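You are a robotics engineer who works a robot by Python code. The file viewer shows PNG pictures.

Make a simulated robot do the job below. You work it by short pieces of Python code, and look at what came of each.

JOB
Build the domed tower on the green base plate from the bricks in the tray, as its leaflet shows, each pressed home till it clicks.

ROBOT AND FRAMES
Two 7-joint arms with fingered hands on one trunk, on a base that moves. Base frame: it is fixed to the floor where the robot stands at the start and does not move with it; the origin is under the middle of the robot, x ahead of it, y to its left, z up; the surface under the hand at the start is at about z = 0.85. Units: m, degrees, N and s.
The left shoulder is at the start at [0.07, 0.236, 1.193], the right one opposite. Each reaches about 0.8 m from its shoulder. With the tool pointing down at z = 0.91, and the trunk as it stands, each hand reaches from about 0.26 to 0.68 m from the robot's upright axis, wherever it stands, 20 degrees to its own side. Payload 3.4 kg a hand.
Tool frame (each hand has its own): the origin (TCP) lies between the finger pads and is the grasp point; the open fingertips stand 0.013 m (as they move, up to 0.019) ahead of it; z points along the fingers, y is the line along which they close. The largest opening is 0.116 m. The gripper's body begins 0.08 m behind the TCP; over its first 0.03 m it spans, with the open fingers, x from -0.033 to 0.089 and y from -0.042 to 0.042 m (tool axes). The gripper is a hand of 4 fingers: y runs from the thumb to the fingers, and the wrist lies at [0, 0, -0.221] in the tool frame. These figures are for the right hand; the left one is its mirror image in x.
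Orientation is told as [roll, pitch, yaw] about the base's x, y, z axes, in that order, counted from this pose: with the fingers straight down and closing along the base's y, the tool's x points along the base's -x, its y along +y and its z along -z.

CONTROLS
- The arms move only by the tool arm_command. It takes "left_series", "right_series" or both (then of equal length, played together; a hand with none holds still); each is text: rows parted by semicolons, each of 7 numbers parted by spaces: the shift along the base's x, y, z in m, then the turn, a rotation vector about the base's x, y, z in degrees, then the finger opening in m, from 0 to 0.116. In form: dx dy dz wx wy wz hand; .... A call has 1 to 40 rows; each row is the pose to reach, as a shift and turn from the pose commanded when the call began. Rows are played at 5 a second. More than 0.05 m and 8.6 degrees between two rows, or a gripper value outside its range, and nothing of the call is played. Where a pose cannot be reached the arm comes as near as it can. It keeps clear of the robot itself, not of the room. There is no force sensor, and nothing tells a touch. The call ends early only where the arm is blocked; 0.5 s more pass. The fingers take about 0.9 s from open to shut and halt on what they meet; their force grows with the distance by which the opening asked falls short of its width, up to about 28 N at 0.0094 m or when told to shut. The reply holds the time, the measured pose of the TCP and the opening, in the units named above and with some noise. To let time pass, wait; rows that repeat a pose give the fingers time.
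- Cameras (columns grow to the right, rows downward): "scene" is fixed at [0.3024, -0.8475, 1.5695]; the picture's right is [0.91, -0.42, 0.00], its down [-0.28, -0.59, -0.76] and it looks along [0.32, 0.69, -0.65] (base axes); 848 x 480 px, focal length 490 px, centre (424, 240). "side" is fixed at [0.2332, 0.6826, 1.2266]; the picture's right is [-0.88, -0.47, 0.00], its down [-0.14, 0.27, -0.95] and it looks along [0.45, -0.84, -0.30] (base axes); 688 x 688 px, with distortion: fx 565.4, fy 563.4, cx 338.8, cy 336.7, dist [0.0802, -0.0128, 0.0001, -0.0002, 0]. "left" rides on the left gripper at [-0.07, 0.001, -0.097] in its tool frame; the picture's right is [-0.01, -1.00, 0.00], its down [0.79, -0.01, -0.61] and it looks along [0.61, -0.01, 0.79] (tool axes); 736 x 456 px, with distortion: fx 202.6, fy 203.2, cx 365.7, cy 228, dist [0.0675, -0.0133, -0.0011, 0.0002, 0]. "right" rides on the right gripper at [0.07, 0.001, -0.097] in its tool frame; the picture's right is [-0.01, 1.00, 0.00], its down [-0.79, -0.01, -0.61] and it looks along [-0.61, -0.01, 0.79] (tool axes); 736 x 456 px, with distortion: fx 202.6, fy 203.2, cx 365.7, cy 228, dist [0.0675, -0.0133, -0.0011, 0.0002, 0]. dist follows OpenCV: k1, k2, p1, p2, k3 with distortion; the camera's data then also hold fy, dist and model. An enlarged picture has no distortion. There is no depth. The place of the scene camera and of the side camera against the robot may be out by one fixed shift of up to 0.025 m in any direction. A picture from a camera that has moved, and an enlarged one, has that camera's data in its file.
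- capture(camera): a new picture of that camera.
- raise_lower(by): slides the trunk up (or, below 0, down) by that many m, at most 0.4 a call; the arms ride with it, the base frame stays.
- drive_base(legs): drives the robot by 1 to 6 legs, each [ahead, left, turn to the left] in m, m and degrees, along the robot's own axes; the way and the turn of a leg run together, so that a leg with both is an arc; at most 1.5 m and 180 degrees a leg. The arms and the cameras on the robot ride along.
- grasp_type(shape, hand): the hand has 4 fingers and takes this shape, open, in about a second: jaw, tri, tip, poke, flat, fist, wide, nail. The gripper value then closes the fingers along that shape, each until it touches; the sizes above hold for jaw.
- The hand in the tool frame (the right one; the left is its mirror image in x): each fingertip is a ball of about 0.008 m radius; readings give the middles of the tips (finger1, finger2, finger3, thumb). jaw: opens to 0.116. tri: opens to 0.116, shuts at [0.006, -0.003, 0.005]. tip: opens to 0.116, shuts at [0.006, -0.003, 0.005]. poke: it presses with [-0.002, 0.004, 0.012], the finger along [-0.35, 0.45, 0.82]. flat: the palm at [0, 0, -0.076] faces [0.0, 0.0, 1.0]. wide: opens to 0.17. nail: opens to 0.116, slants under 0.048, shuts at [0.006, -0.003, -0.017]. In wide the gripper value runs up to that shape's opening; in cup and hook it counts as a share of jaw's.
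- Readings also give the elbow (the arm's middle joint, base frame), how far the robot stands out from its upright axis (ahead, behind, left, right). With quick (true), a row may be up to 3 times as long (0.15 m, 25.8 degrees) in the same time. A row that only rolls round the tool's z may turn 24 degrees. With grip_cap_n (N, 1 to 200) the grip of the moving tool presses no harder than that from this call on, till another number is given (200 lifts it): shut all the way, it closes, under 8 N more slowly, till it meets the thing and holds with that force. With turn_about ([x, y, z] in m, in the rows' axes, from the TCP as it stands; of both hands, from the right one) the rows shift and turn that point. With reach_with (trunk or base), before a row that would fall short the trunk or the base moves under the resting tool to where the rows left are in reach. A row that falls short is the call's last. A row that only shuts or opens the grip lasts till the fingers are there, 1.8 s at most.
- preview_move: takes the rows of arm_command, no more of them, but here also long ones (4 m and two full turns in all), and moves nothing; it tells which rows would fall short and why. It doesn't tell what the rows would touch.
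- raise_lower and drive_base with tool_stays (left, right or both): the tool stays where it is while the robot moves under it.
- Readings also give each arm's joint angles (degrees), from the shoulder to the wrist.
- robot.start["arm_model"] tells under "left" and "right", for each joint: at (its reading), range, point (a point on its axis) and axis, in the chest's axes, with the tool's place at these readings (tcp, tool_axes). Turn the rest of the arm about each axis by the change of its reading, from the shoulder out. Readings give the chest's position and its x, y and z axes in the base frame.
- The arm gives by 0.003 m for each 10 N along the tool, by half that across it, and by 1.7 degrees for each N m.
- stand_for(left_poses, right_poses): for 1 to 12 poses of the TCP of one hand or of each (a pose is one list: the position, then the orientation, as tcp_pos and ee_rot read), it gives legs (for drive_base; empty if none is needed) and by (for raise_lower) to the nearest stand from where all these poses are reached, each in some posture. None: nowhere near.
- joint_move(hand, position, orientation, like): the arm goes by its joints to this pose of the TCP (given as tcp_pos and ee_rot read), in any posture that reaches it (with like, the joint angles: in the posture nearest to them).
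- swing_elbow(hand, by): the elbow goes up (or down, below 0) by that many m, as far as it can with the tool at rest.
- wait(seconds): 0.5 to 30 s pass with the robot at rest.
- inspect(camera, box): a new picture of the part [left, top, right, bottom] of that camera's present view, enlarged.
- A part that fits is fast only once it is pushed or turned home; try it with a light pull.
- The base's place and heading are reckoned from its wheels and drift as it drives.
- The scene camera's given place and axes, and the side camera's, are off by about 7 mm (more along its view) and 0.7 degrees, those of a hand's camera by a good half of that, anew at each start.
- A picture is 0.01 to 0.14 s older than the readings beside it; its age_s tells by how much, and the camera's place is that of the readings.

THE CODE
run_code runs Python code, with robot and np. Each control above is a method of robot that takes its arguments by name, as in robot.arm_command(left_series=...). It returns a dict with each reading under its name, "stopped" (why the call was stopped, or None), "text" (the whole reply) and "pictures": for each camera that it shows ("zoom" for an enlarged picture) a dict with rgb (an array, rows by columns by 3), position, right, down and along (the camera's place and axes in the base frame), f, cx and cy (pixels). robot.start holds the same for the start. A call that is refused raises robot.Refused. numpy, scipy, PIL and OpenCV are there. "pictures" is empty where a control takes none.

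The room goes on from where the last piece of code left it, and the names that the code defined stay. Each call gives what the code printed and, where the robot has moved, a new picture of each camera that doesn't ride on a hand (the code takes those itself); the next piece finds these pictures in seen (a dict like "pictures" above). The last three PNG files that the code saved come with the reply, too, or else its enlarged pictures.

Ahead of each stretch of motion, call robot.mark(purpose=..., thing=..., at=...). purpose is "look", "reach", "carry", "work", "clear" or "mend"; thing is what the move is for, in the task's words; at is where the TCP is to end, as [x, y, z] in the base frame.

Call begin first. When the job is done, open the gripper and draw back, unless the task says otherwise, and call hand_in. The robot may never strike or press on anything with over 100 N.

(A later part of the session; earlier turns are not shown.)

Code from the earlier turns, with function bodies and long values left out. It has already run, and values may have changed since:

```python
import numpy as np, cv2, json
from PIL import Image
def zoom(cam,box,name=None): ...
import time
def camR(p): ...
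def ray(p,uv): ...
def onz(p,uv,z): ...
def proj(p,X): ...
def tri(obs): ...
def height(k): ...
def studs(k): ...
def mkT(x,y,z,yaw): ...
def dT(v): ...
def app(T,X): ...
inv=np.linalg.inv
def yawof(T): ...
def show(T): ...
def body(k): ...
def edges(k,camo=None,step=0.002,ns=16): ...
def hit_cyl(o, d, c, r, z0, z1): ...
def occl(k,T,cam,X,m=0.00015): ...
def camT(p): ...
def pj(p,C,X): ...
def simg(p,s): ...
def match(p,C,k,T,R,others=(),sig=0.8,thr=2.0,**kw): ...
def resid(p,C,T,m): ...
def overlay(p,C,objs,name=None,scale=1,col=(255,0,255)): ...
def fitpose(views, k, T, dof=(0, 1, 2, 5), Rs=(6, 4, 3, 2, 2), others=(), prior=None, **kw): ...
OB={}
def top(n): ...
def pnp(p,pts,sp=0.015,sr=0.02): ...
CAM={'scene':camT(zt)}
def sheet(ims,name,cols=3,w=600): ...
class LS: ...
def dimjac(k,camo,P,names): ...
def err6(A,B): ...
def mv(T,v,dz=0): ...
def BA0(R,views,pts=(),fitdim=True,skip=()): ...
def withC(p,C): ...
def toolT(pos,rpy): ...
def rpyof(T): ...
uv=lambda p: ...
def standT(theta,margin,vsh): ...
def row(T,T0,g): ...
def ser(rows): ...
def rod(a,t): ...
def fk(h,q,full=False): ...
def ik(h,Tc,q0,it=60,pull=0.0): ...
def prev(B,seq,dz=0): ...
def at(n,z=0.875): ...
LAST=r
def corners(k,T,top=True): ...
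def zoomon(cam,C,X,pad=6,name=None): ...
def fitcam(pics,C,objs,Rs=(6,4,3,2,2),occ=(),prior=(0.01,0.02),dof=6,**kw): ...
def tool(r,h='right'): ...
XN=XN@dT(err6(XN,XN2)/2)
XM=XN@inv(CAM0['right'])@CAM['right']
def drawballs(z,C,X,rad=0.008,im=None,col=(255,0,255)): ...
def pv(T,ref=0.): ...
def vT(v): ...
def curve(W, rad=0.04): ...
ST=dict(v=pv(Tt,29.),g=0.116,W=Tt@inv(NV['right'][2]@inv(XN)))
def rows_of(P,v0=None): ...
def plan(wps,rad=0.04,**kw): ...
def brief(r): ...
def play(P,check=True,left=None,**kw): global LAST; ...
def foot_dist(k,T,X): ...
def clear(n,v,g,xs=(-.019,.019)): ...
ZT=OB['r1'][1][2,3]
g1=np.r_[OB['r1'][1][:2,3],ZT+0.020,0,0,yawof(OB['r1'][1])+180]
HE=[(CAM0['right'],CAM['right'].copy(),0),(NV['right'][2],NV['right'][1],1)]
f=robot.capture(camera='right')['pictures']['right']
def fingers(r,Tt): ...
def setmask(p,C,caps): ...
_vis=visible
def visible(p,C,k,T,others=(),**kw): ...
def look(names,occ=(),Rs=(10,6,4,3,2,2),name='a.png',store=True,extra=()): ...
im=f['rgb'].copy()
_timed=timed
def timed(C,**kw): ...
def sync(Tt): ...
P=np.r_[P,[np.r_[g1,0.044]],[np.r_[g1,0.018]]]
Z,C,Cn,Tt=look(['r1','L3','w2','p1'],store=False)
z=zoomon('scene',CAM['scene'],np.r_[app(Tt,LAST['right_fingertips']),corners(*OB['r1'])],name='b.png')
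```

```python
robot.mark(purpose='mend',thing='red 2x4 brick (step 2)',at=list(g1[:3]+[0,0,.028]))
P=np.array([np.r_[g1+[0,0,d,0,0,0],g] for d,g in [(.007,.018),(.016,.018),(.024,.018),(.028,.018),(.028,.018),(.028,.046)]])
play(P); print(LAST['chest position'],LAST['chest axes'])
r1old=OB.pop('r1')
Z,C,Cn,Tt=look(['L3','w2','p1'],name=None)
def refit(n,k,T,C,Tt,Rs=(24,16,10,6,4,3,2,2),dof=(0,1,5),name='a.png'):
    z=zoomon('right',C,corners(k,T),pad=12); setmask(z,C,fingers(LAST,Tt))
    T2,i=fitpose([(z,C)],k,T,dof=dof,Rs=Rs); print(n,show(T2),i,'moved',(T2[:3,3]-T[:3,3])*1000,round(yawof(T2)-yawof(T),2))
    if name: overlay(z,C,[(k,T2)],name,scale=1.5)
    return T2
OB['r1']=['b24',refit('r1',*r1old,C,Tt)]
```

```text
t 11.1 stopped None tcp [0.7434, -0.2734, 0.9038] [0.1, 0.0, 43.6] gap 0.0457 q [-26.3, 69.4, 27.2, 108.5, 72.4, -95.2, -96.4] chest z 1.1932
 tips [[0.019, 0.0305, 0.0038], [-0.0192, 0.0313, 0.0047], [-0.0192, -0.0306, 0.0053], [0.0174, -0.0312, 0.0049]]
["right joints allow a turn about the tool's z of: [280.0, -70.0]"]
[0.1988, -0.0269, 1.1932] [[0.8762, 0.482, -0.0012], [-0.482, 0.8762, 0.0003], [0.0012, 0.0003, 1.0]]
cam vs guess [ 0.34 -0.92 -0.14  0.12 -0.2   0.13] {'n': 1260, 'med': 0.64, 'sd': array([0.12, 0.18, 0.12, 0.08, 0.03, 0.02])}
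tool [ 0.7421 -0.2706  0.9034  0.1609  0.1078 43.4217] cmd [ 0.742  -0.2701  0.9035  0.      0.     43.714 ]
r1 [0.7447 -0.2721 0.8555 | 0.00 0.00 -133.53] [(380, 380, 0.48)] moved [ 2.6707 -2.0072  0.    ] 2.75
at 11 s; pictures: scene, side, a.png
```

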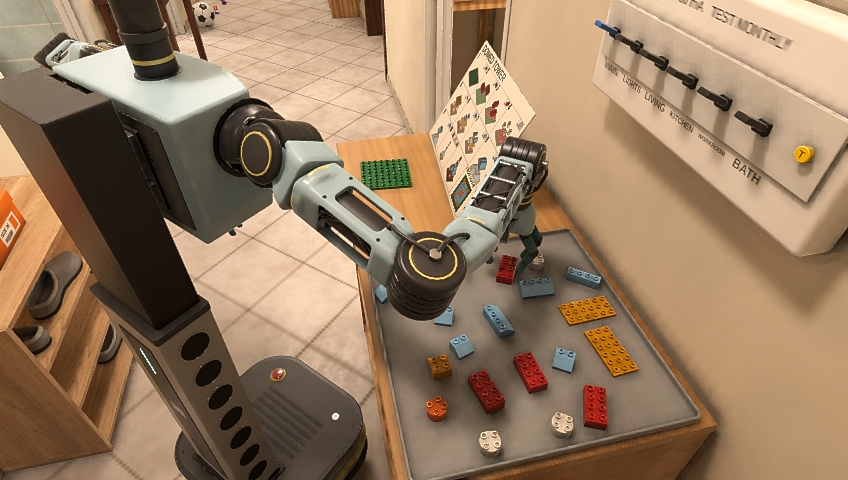

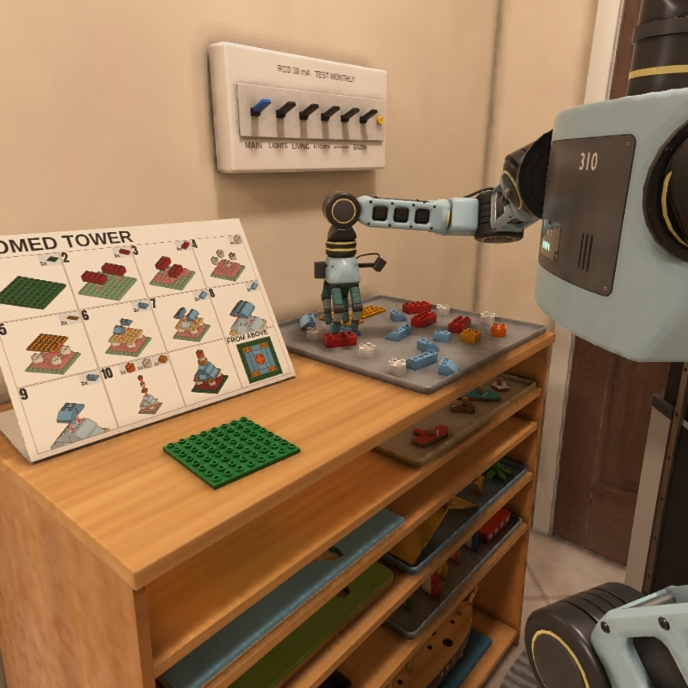

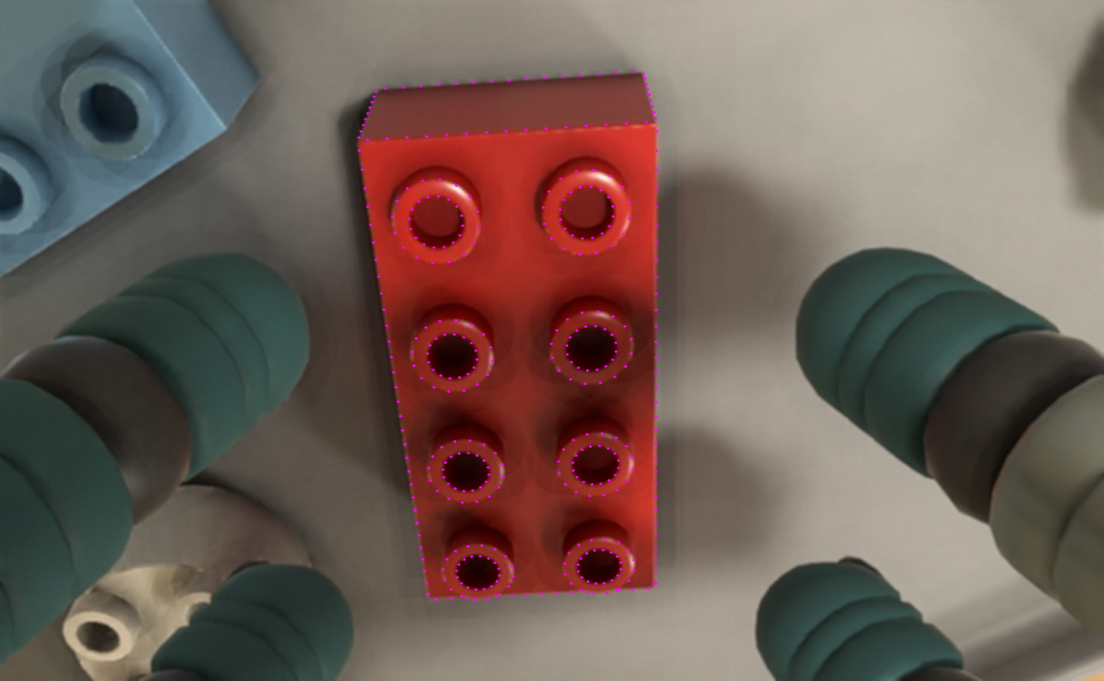

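```python
Z,C,Cn,Tt=look(['w2','p1','L4'],name='b.png',store=False)
for n in ('r1','L3','w3'): OB[n][1]=refit(n,*OB[n],C,Tt,Rs=(8,6,4,3,2,2),name=None)
def clear(n,v,g,xs=(-.019,.019)):
    # ball and the slanted link above it
    T=vT(v); out=[]
    for m in OB:
        if m==n: continue
        k,Tm=OB[m]; best=1
        for up in (0,.004,.008,.012,.016):
            X=app(T,[[x,s*(g/2+.008+0.7*up),.005-up] for x in xs for s in(-1,1)])
            dz=np.maximum(X[:,2]-Tm[2,3]-height(k),0); best=min(best,np.hypot(foot_dist(k,Tm,X),dz).min()-0.008)
        out.append((round(float(best),4),m))
    return sorted(out)[:2]
for dx in (-.006,-.003,0,.003,.006):
    T=OB['r1'][1]; yaw=yawof(T)+180; g=np.r_[T[:2,3],ZT+0.018,0,0,yaw]; g[:3]+=vT(g)[:3,0]*dx
    print(dx,clear('r1',g,0.041))
```

```text
cam vs guess [ 0.99 -1.25 -0.77  0.1  -0.13 -0.05] {'n': 1440, 'med': 0.32, 'sd': array([0.09, 0.09, 0.07, 0.03, 0.02, 0.02])}
tool [ 0.7411 -0.2705  0.9037  0.1079  0.0882 43.6071] cmd [ 0.742  -0.2701  0.9035  0.      0.     43.714 ]
r1 [0.7439 -0.2719 0.8555 | 0.00 0.00 -133.33] [(380, 380, 0.4)] moved [-0.8521  0.2598  0.    ] 0.21
L3 [0.7676 -0.3409 0.8555 | 0.00 0.00 -16.83] [(265, 280, 0.41)] moved [0.1431 0.0627 0.    ] -0.04
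w3 [0.8088 -0.2796 0.8555 | 0.00 0.00 -34.85] [(67, 69, 0.38)] moved [ 0.273  -0.0386  0.    ] -0.36
-0.006 [(-0.0006, 'w3'), (0.0083, 'L3')]
-0.003 [(0.0013, 'w3'), (0.0058, 'L3')]
0 [(0.0032, 'L3'), (0.0032, 'w3')]
0.003 [(0.0006, 'L3'), (0.0053, 'w3')]
0.006 [(-0.002, 'L3'), (0.0076, 'w3')]
at 11 s; pictures: b.png
```

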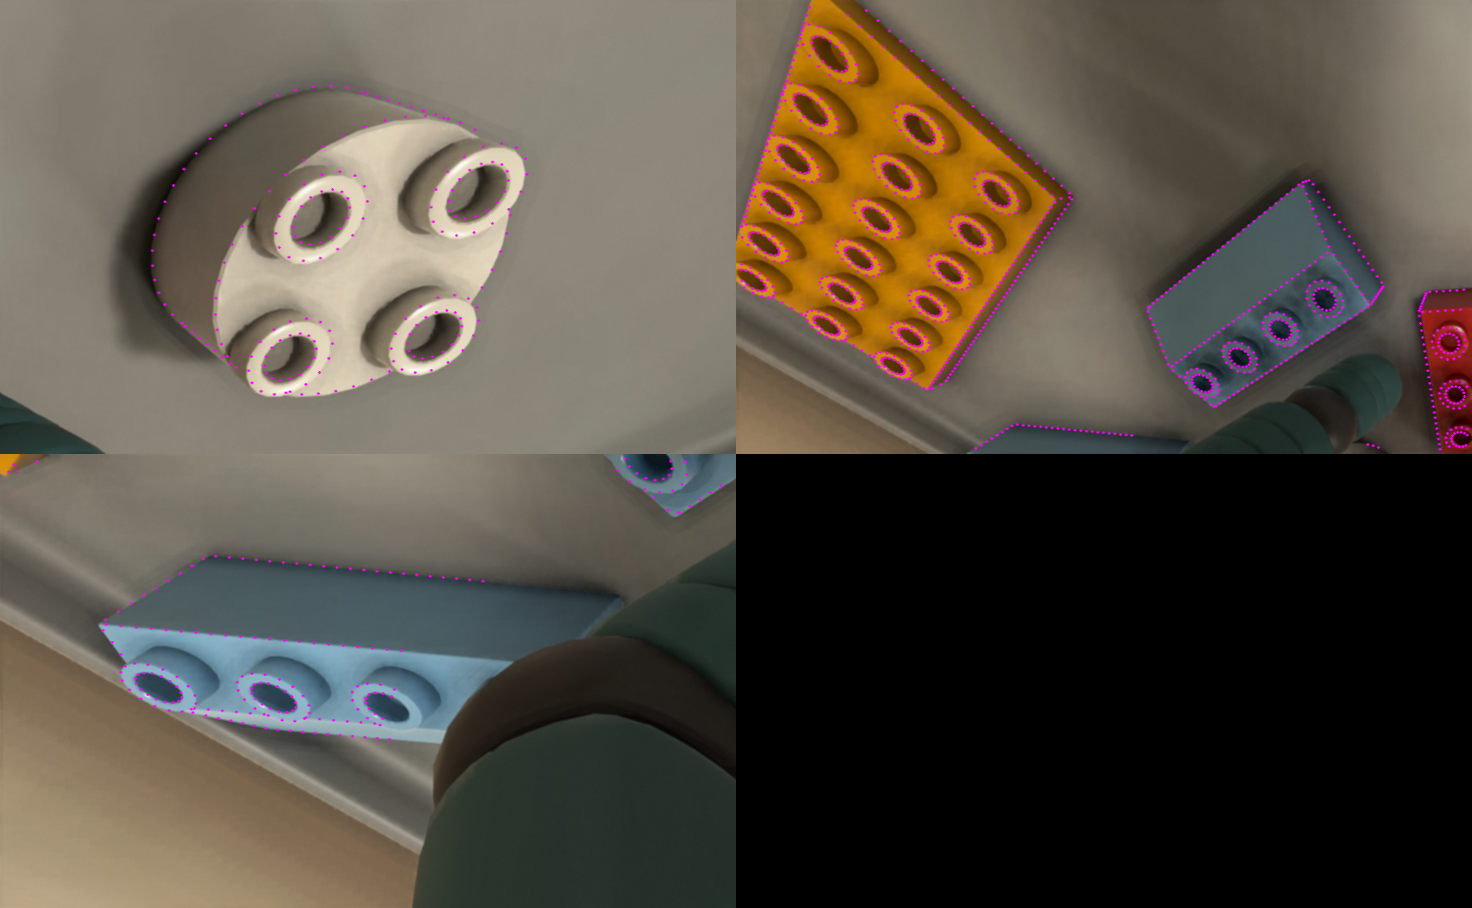

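```python
T=OB['r1'][1]; g1=np.r_[T[:2,3],ZT+0.018,0,0,yawof(T)+180]
sync(Tt)
robot.mark(purpose='reach',thing='red 2x4 brick (step 2)',at=list(g1[:3]))
P=plan([np.r_[g1+[0,0,.02,0,0,0],0.042],np.r_[g1,0.042]],v=0.009,ramp=(2,2),rad=0.005); P[:,6]=0.042
play(P); time.sleep(0.8)
Z,C,Cn,Tt=look(['r1','w2','p1','L3'])
def sideview(objs,Tt=None,name='c.png',cam='side',scale=1.5,pad=6):
    X=np.concatenate([corners(*o) for o in objs[:1]]+([app(Tt,LAST['right_fingertips'])] if Tt is not None else []))
    z=zoomon(cam,CAM[cam],X,pad=pad); im=z['rgb'].copy()
    if Tt is not None: im=drawballs(z,CAM[cam],app(Tt,LAST['right_fingertips']),rad=.0076,im=im)
    if name: Image.fromarray(cv2.resize(im,None,fx=scale,fy=scale)).save(name)
    return z
sideview([OB['r1']],Tt);
```

```text
t 12.7 stopped None tcp [0.7463, -0.2741, 0.8726] [0.0, -0.1, 46.6] gap 0.0422 q [-25.9, 69.5, 22.0, 106.2, 70.9, -89.9, -100.0] chest z 1.1932
 tips [[0.0195, 0.0292, 0.0043], [-0.0183, 0.0286, 0.0042], [-0.0191, -0.0289, 0.0047], [0.0177, -0.0295, 0.0047]]
["right joints allow a turn about the tool's z of: [290.0, -70.0]"]
cam vs guess [-0.69 -0.31 -0.28  0.03  0.02 -0.18] {'n': 1878, 'med': 0.43, 'sd': array([0.04, 0.09, 0.03, 0.05, 0.01, 0.01])}
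tool [ 0.7433 -0.2712  0.8742  0.0858 -0.1799 46.7491] cmd [ 0.7439 -0.2719  0.8735  0.      0.     46.6738]
at 13 s; pictures: scene, side, a.png, c.png
```

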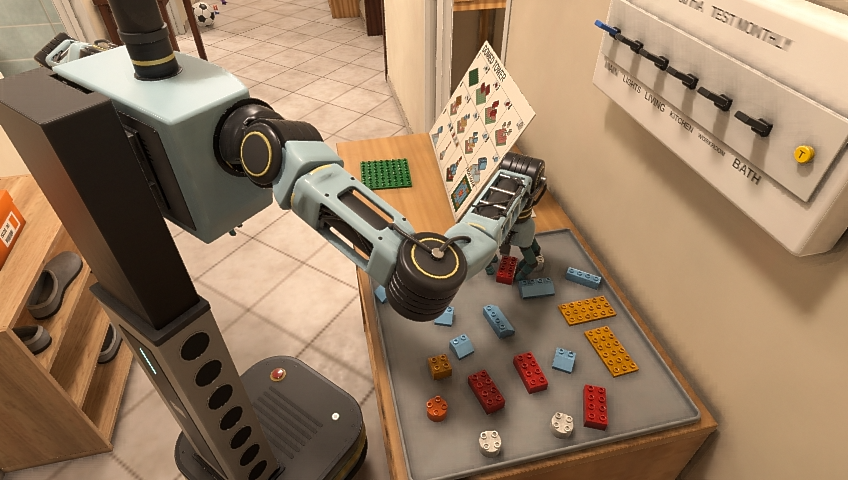

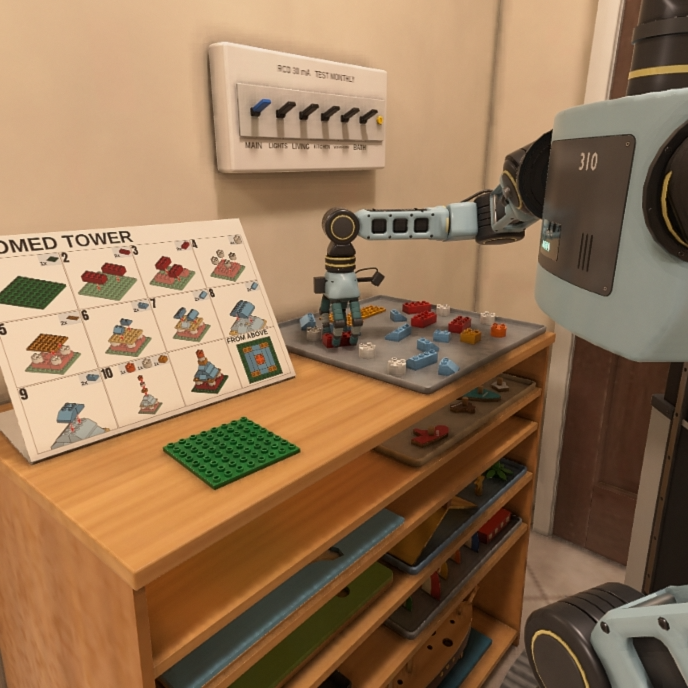

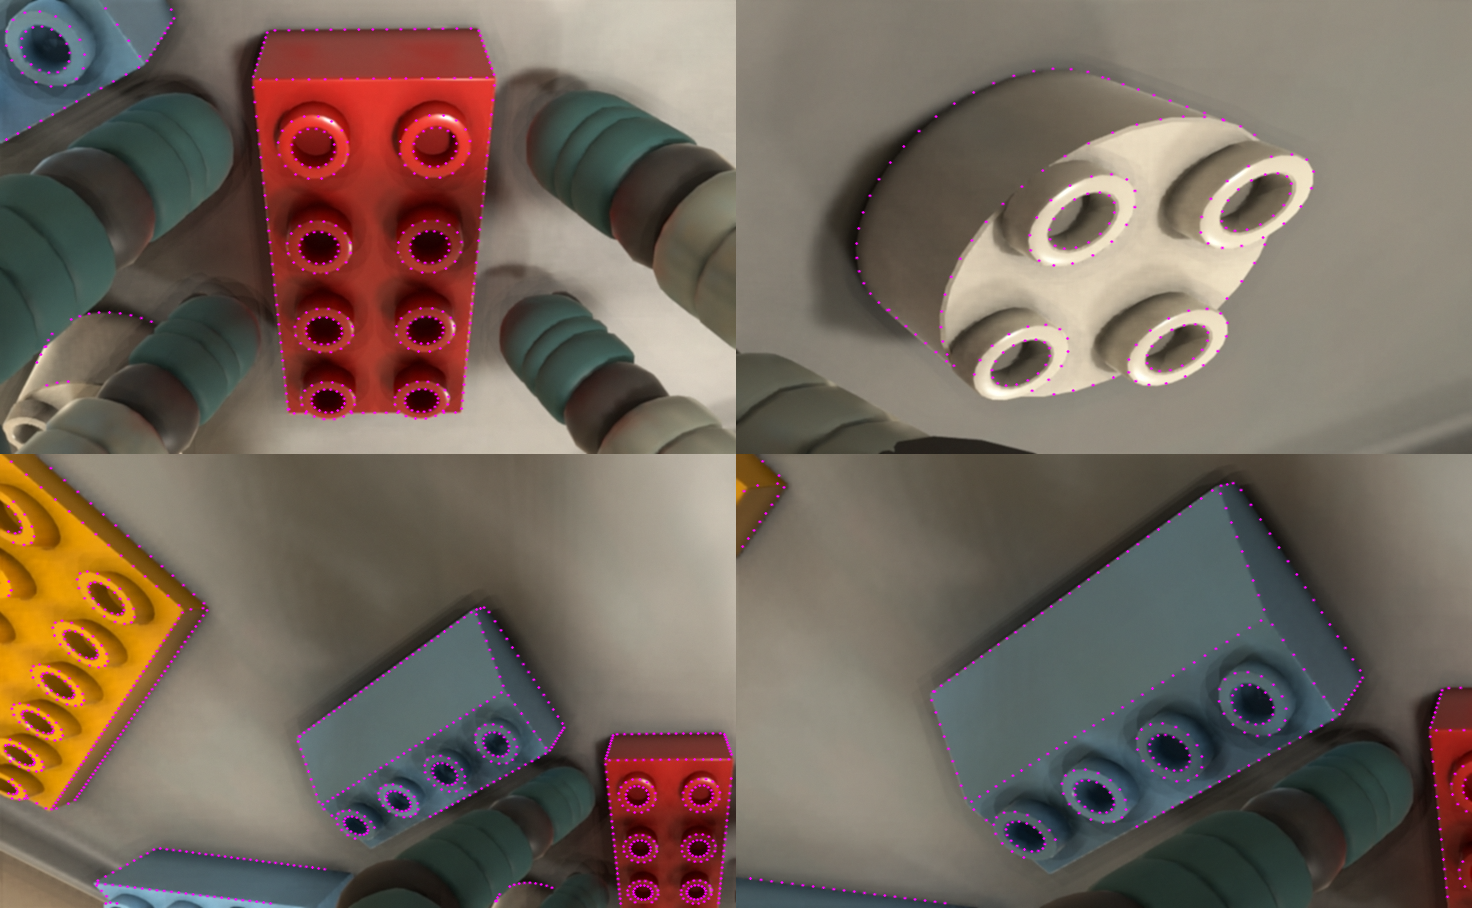

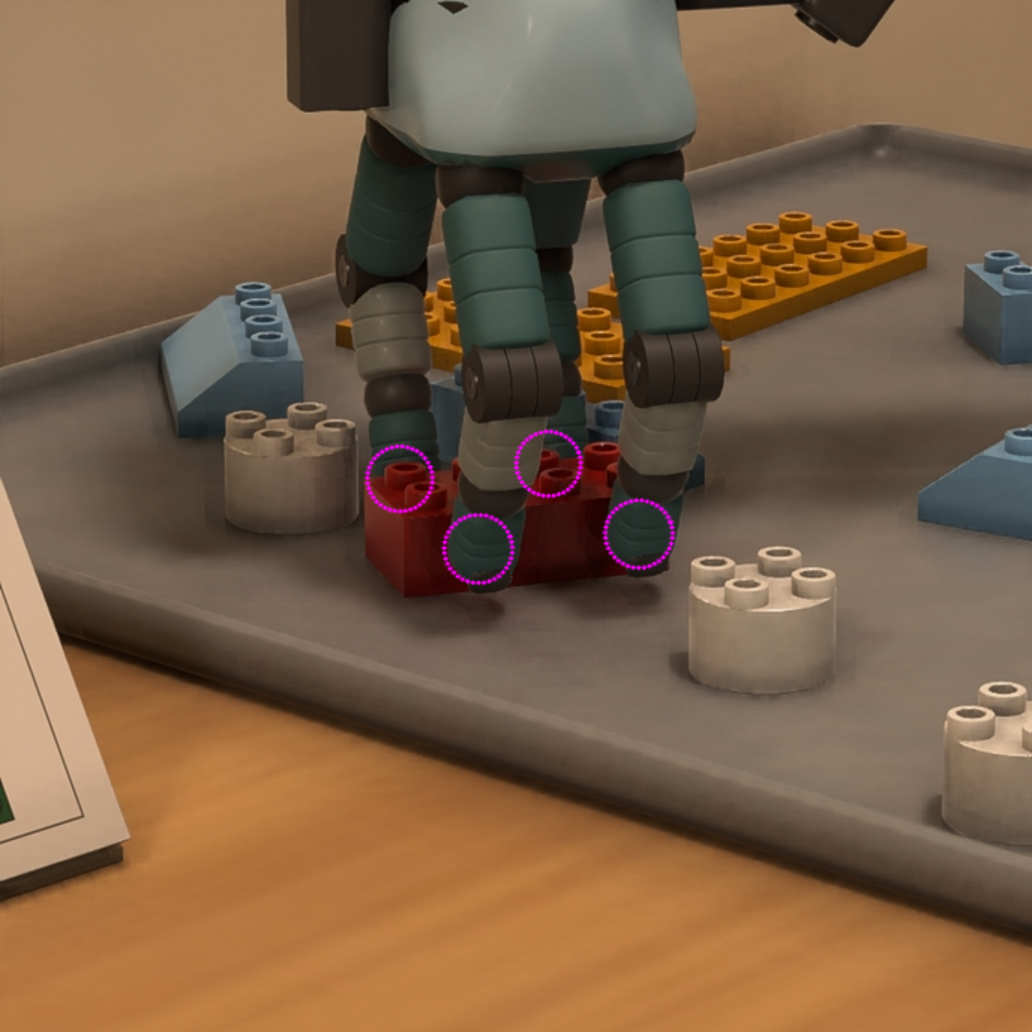

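```python
play([np.r_[ST['v'],0.028]],check=False); time.sleep(0.8)
r1T=OB.pop('r1')[1]
Z,C,Cn,Tt=look(['w2','p1','L3'],name=None,store=False)
r1T=refit('r1','b24',r1T,C,Tt,Rs=(16,10,6,4,3,2,2),dof=range(6))
sideview([('b24',r1T)],Tt);
```

```text
t 14.1 stopped None tcp [0.7463, -0.274, 0.8767] [-0.1, -0.2, 46.6] gap 0.0256 q [-26.0, 69.5, 22.5, 106.3, 71.0, -90.2, -100.2] chest z 1.1933
 tips [[0.0193, 0.0201, 0.0044], [-0.0191, 0.0205, 0.0035], [-0.019, -0.0182, 0.0042], [0.0176, -0.0201, 0.0038]]
["right joints allow a turn about the tool's z of: [290.0, -70.0]"]
cam vs guess [-0.16  0.01 -0.19 -0.04 -0.07 -0.09] {'n': 1214, 'med': 0.33, 'sd': array([0.06, 0.1 , 0.04, 0.05, 0.02, 0.01])}
tool [ 0.7431 -0.2713  0.8768 -0.1037 -0.2825 46.8153] cmd [ 0.7439 -0.2719  0.8735  0.      0.     46.6738]
r1 [0.7428 -0.2711 0.8554 | 0.16 0.02 -132.28] [(315, 316, 0.36)] moved [-1.0936  0.7361 -0.0896] 1.05
at 14 s; pictures: scene, side, a.png, c.png
```

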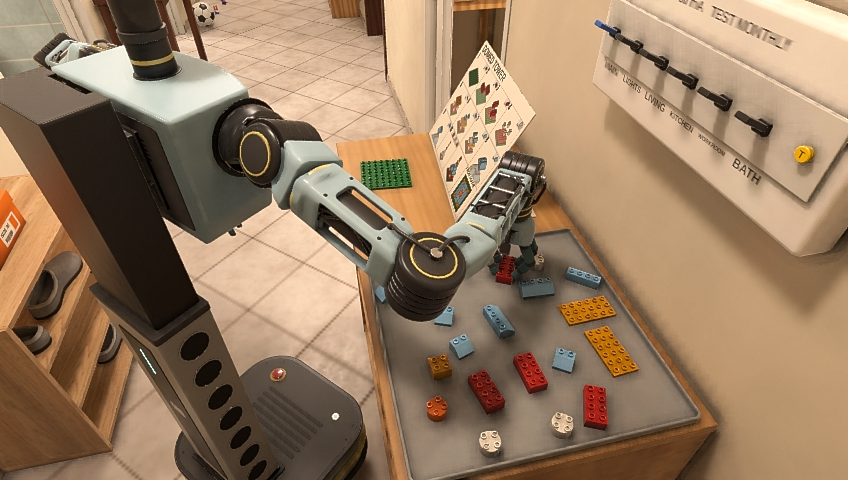

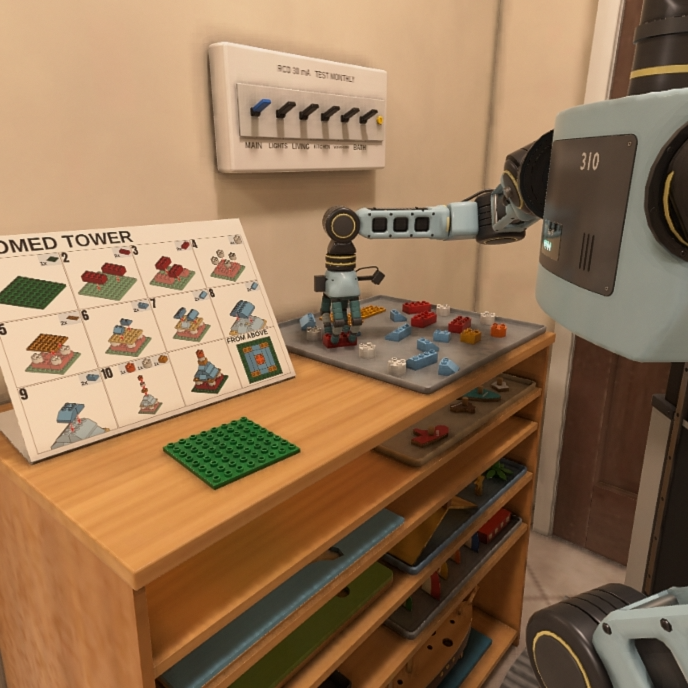

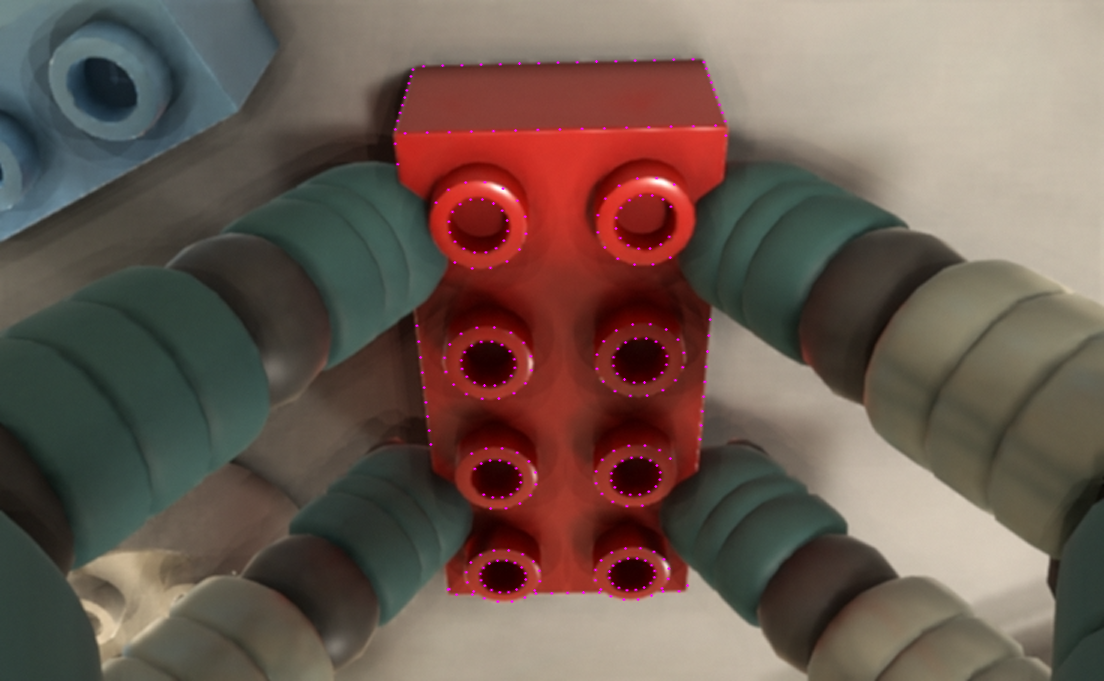

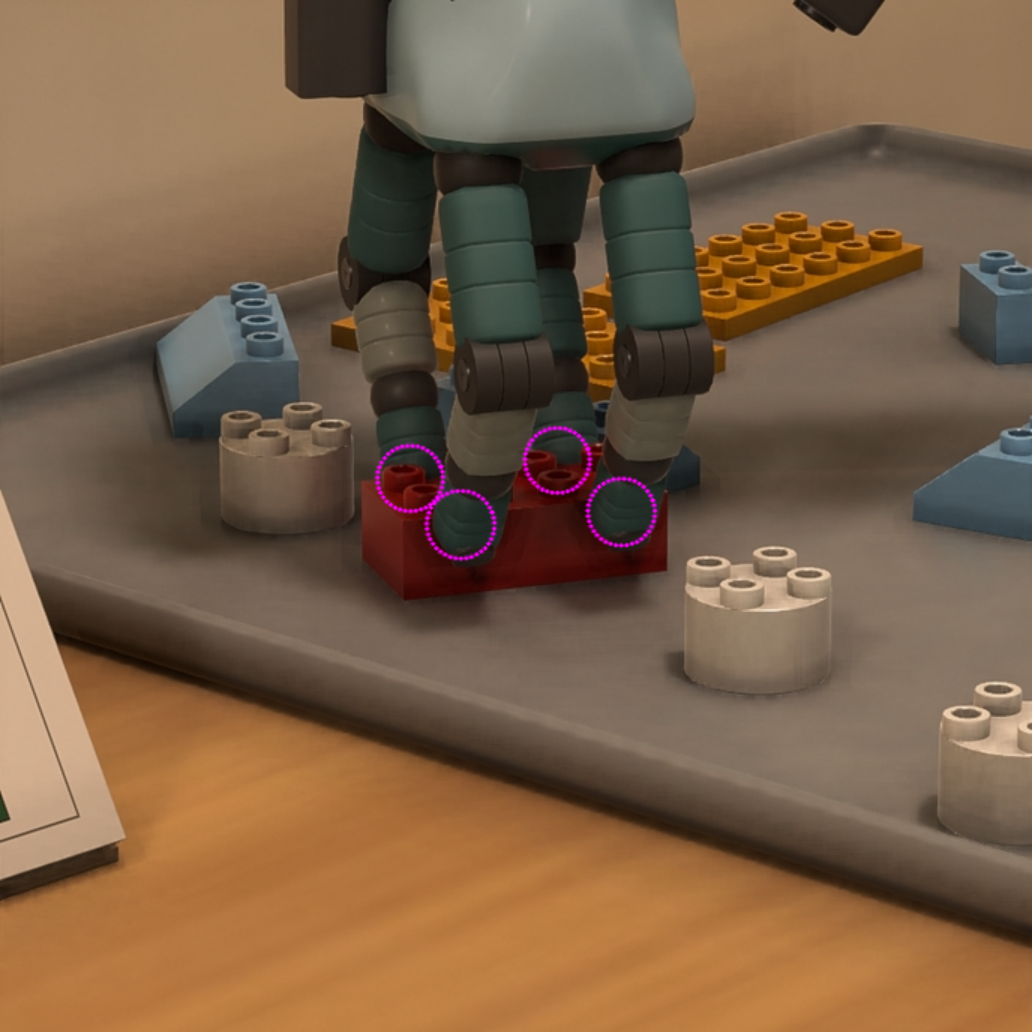

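```python
print(LAST['chest position'],LAST['chest axes'])
print(app(inv(r1T),app(Tt,LAST['right_fingertips']))*1000)
z=zoomon('scene',CAM['scene'],np.r_[app(Tt,LAST['right_fingertips']),corners('b24',r1T)]); Image.fromarray(cv2.resize(z['rgb'],None,fx=1.6,fy=1.6,interpolation=cv2.INTER_CUBIC)).save('b.png')
z=zoom('right',[305,165,428,241]); Image.fromarray(cv2.resize(drawballs(z,C,app(Tt,LAST['right_fingertips'])),None,fx=1.6,fy=1.6,interpolation=cv2.INTER_CUBIC)).save('a.png')
print(robot.preview_move(right_series='0 0 0 0 0 0 0.028')['text'])
```

```text
[0.1979, -0.0264, 1.1933] [[0.8762, 0.482, -0.0003], [-0.482, 0.8762, -0.0006], [-0.0001, 0.0007, 1.0]]
[[ 18.9182 -19.9767  16.9328]
 [-19.4788 -19.7692  18.0083]
 [-18.7707  18.9238  17.2714]
 [ 17.8562  20.2456  17.5026]]
every row is in reach
right fingertips at the last pose, as now bent (base frame): [[0.719, -0.275, 0.87], [0.746, -0.247, 0.87], [0.774, -0.274, 0.87], [0.749, -0.302, 0.87]]
at 14 s; pictures: scene, side, b.png, a.png
```

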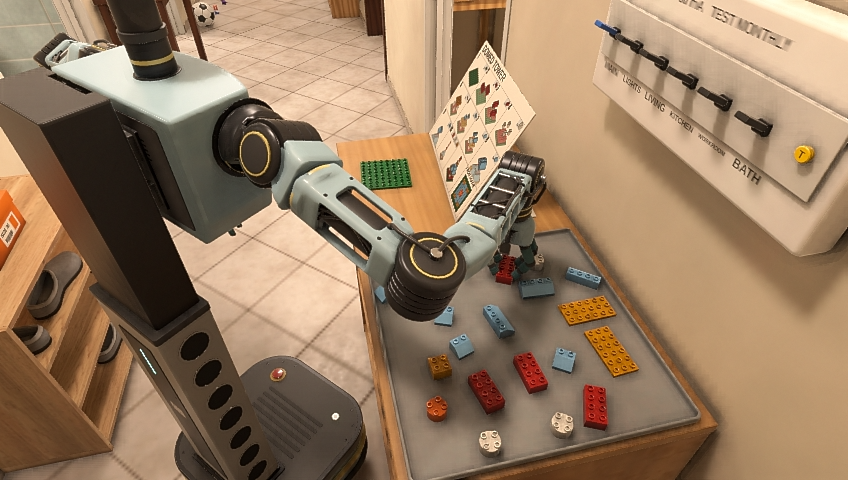

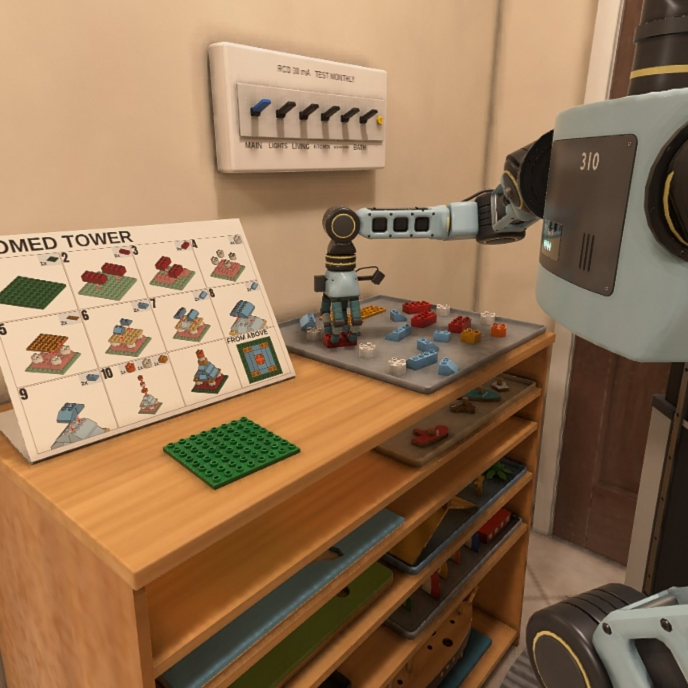

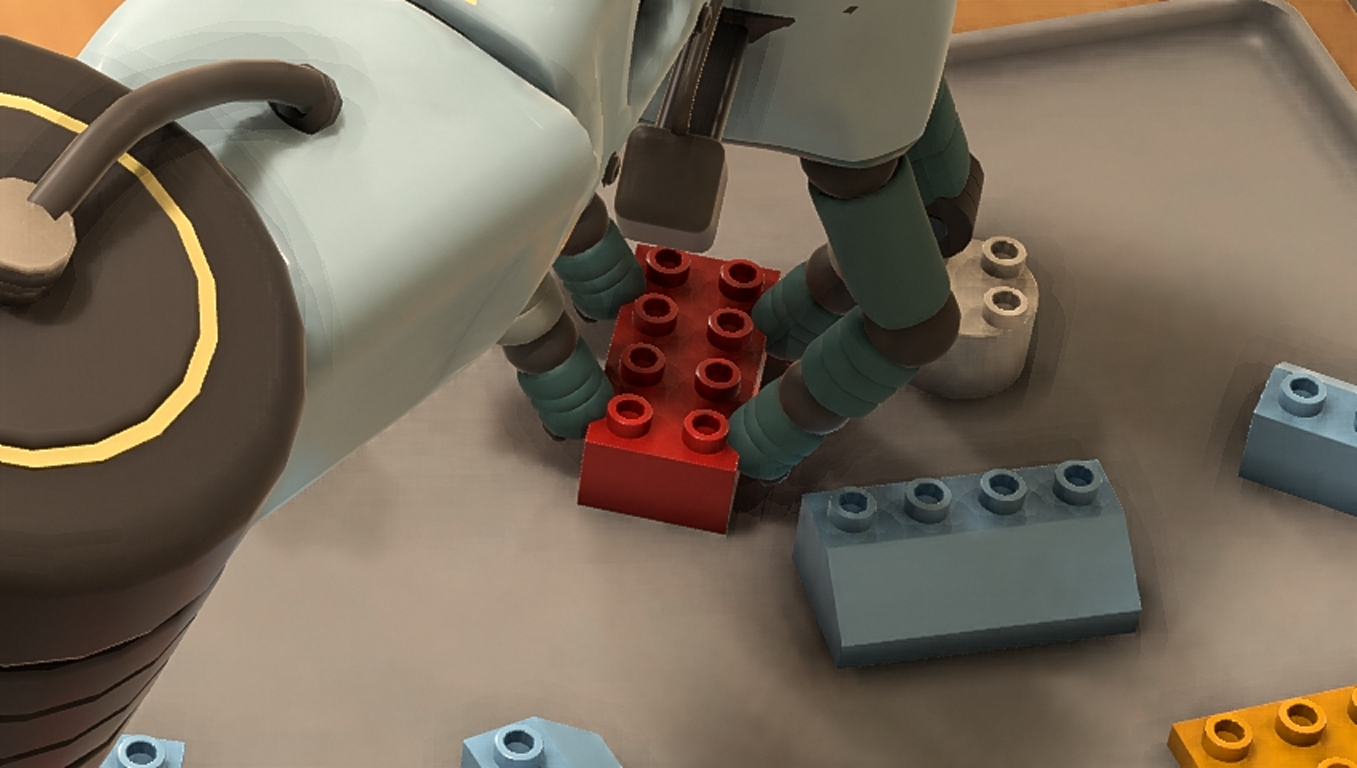

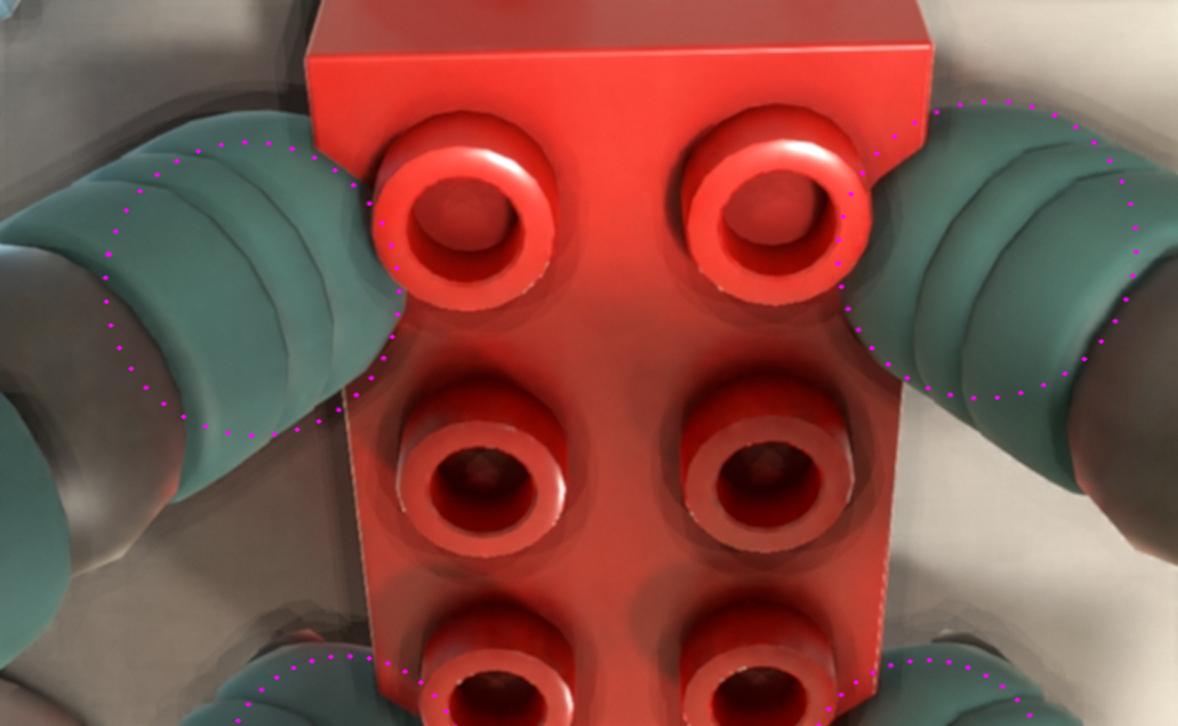

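```python
robot.mark(purpose='carry',thing='red 2x4 brick (step 2)',at=list(g1[:3]+[0,0,.03]))
P=plan([np.r_[g1+[0,0,.03,0,0,0],0.028]],v=0.008,ramp=(2,2))
play(P,check=False); time.sleep(0.8)
Tprev=Tt
Z,C,Cn,Tt=look(['w2','p1','L3'],name=None,store=False)
Tg=Tt@inv(Tprev)@r1T
T=refit('r1','b24',Tg,C,Tt,Rs=(24,16,10,6,4,3,2,2),dof=range(6))
sideview([('b24',T)],Tt); print(app(inv(T),app(Tt,LAST['right_fingertips']))*1000)
```

```text
t 16.0 stopped None tcp [0.7473, -0.2742, 0.9046] [0.0, -0.2, 46.7] gap 0.028 q [-26.0, 69.7, 27.0, 107.9, 72.5, -94.8, -99.8] chest z 1.1929
 tips [[0.0188, 0.0216, 0.0055], [-0.0191, 0.0216, 0.0041], [-0.0184, -0.0215, 0.0039], [0.0177, -0.0218, 0.0048]]
["right joints allow a turn about the tool's z of: [280.0, -70.0]"]
cam vs guess [-0.33 -0.56 -0.69 -0.03  0.02 -0.11] {'n': 1600, 'med': 0.3, 'sd': array([0.07, 0.1 , 0.05, 0.05, 0.02, 0.01])}
tool [ 0.7435 -0.2712  0.9036  0.0502 -0.2381 46.7484] cmd [ 0.7439 -0.2719  0.9035  0.      0.     46.6738]
r1 [0.7481 -0.2698 0.8759 | 6.76 1.54 -134.68] [(174, 369, 0.89)] moved [ 4.9593  1.1391 -6.3528] -2.34
[[ 22.9337 -20.5777  25.422 ]
 [-14.9765 -21.4536  26.0654]
 [-15.357   21.3683  21.1377]
 [ 20.7354  22.5518  20.9194]]
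at 16 s; pictures: scene, side, a.png, c.png
```

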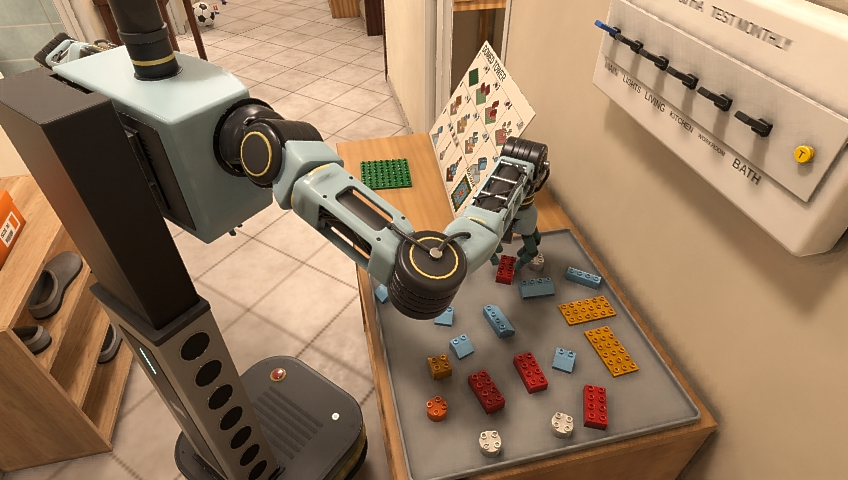

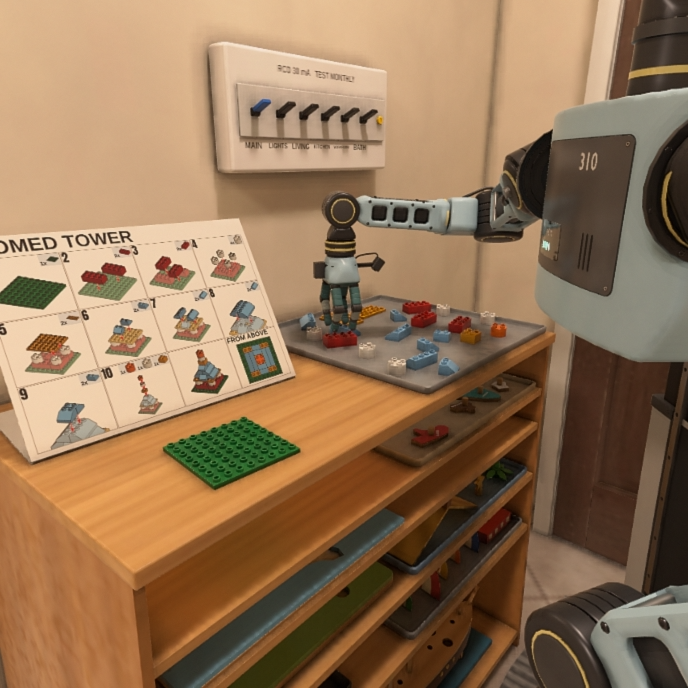

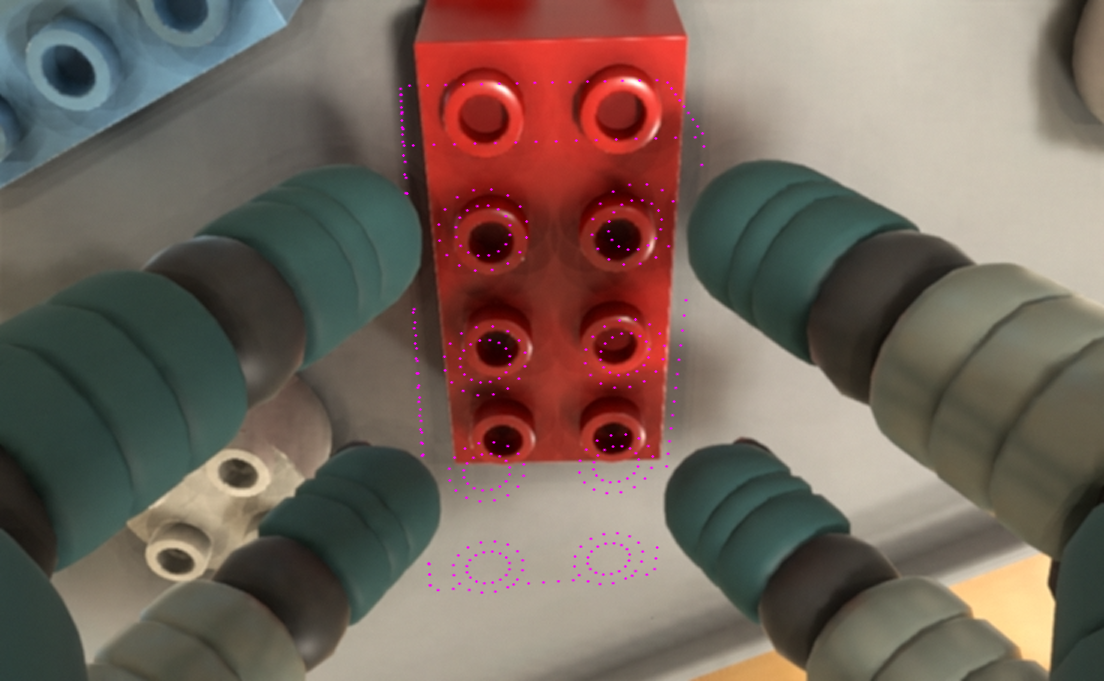

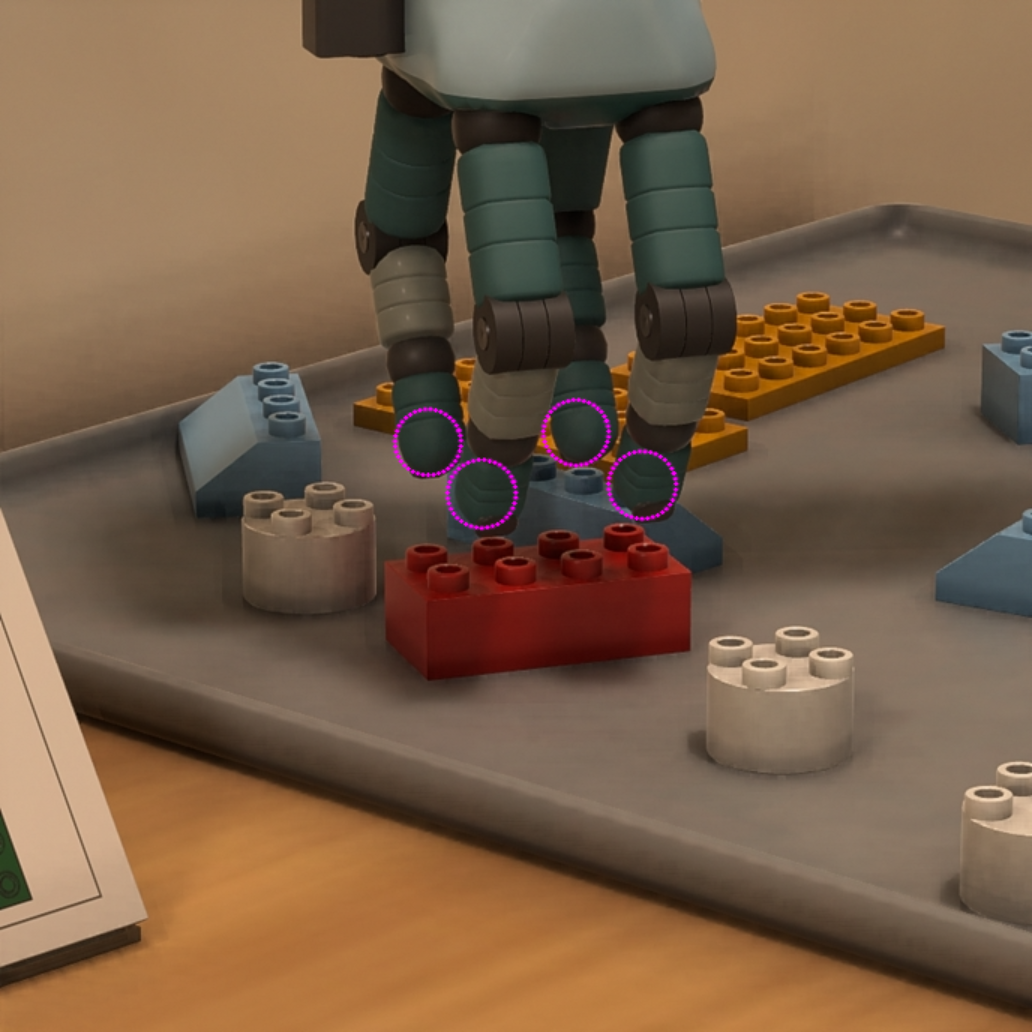

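```python
print(LAST['chest position'],LAST['chest axes'])
OB['r1']=['b24',refit('r1','b24',mkT(*r1T[:2,3],ZT,yawof(r1T)),C,Tt,Rs=(10,6,4,3,2,2),name=None)]
T=OB['r1'][1]; g1=np.r_[T[:2,3],ZT+0.0148,0,0,yawof(T)+180]; print(clear('r1',g1,0.040))
sync(Tt)
robot.mark(purpose='mend',thing='red 2x4 brick (step 2)',at=list(g1[:3]))
P=plan([np.r_[g1+[0,0,.024,0,0,0],0.040],np.r_[g1,0.040]],v=0.008,ramp=(3,2),rad=0.005); P[:,6]=0.040; print(P[:,2])
play(P); time.sleep(0.8)
Z,C,Cn,Tt=look(['r1','w2','p1','L3'],name=None)
print(app(inv(T),app(Tt,LAST['right_fingertips']))*1000)
sideview([OB['r1']],Tt);
```

```text
[0.1984, -0.0267, 1.1929] [[0.8762, 0.482, -0.0012], [-0.482, 0.8762, 0.0003], [0.0012, 0.0003, 1.0]]
r1 [0.7424 -0.2711 0.8555 | 0.00 0.00 -132.13] [(378, 378, 0.37)] moved [-0.3304  0.0056  0.    ] 0.15
[(0.0031, 'w3'), (0.0032, 'L3')]
[0.9016 0.8977 0.8917 0.8847 0.8778 0.8728 0.8703]
t 17.7 stopped None tcp [0.7452, -0.2752, 0.8719] [0.1, 0.0, 47.7] gap 0.0399 q [-26.0, 69.0, 22.0, 106.2, 70.5, -89.9, -101.3] chest z 1.1929
 tips [[0.019, 0.0276, 0.0054], [-0.019, 0.0272, 0.0058], [-0.0192, -0.0279, 0.004], [0.0183, -0.0281, 0.0044]]
["right joints allow a turn about the tool's z of: [290.0, -70.0]"]
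cam vs guess [-0.26 -0.67 -0.58  0.02  0.12 -0.  ] {'n': 1698, 'med': 0.37, 'sd': array([0.04, 0.09, 0.03, 0.05, 0.01, 0.01])}
tool [ 0.742  -0.272   0.8712  0.1141 -0.0829 47.8681] cmd [ 0.7424 -0.2711  0.8703  0.      0.     47.8685]
[[ 19.9301 -27.3513  10.3002]
 [-18.0705 -26.9519   9.9544]
 [-18.2677  28.1516  11.645 ]
 [ 19.2317  28.3506  11.1903]]
at 18 s; pictures: scene, side, c.png
```

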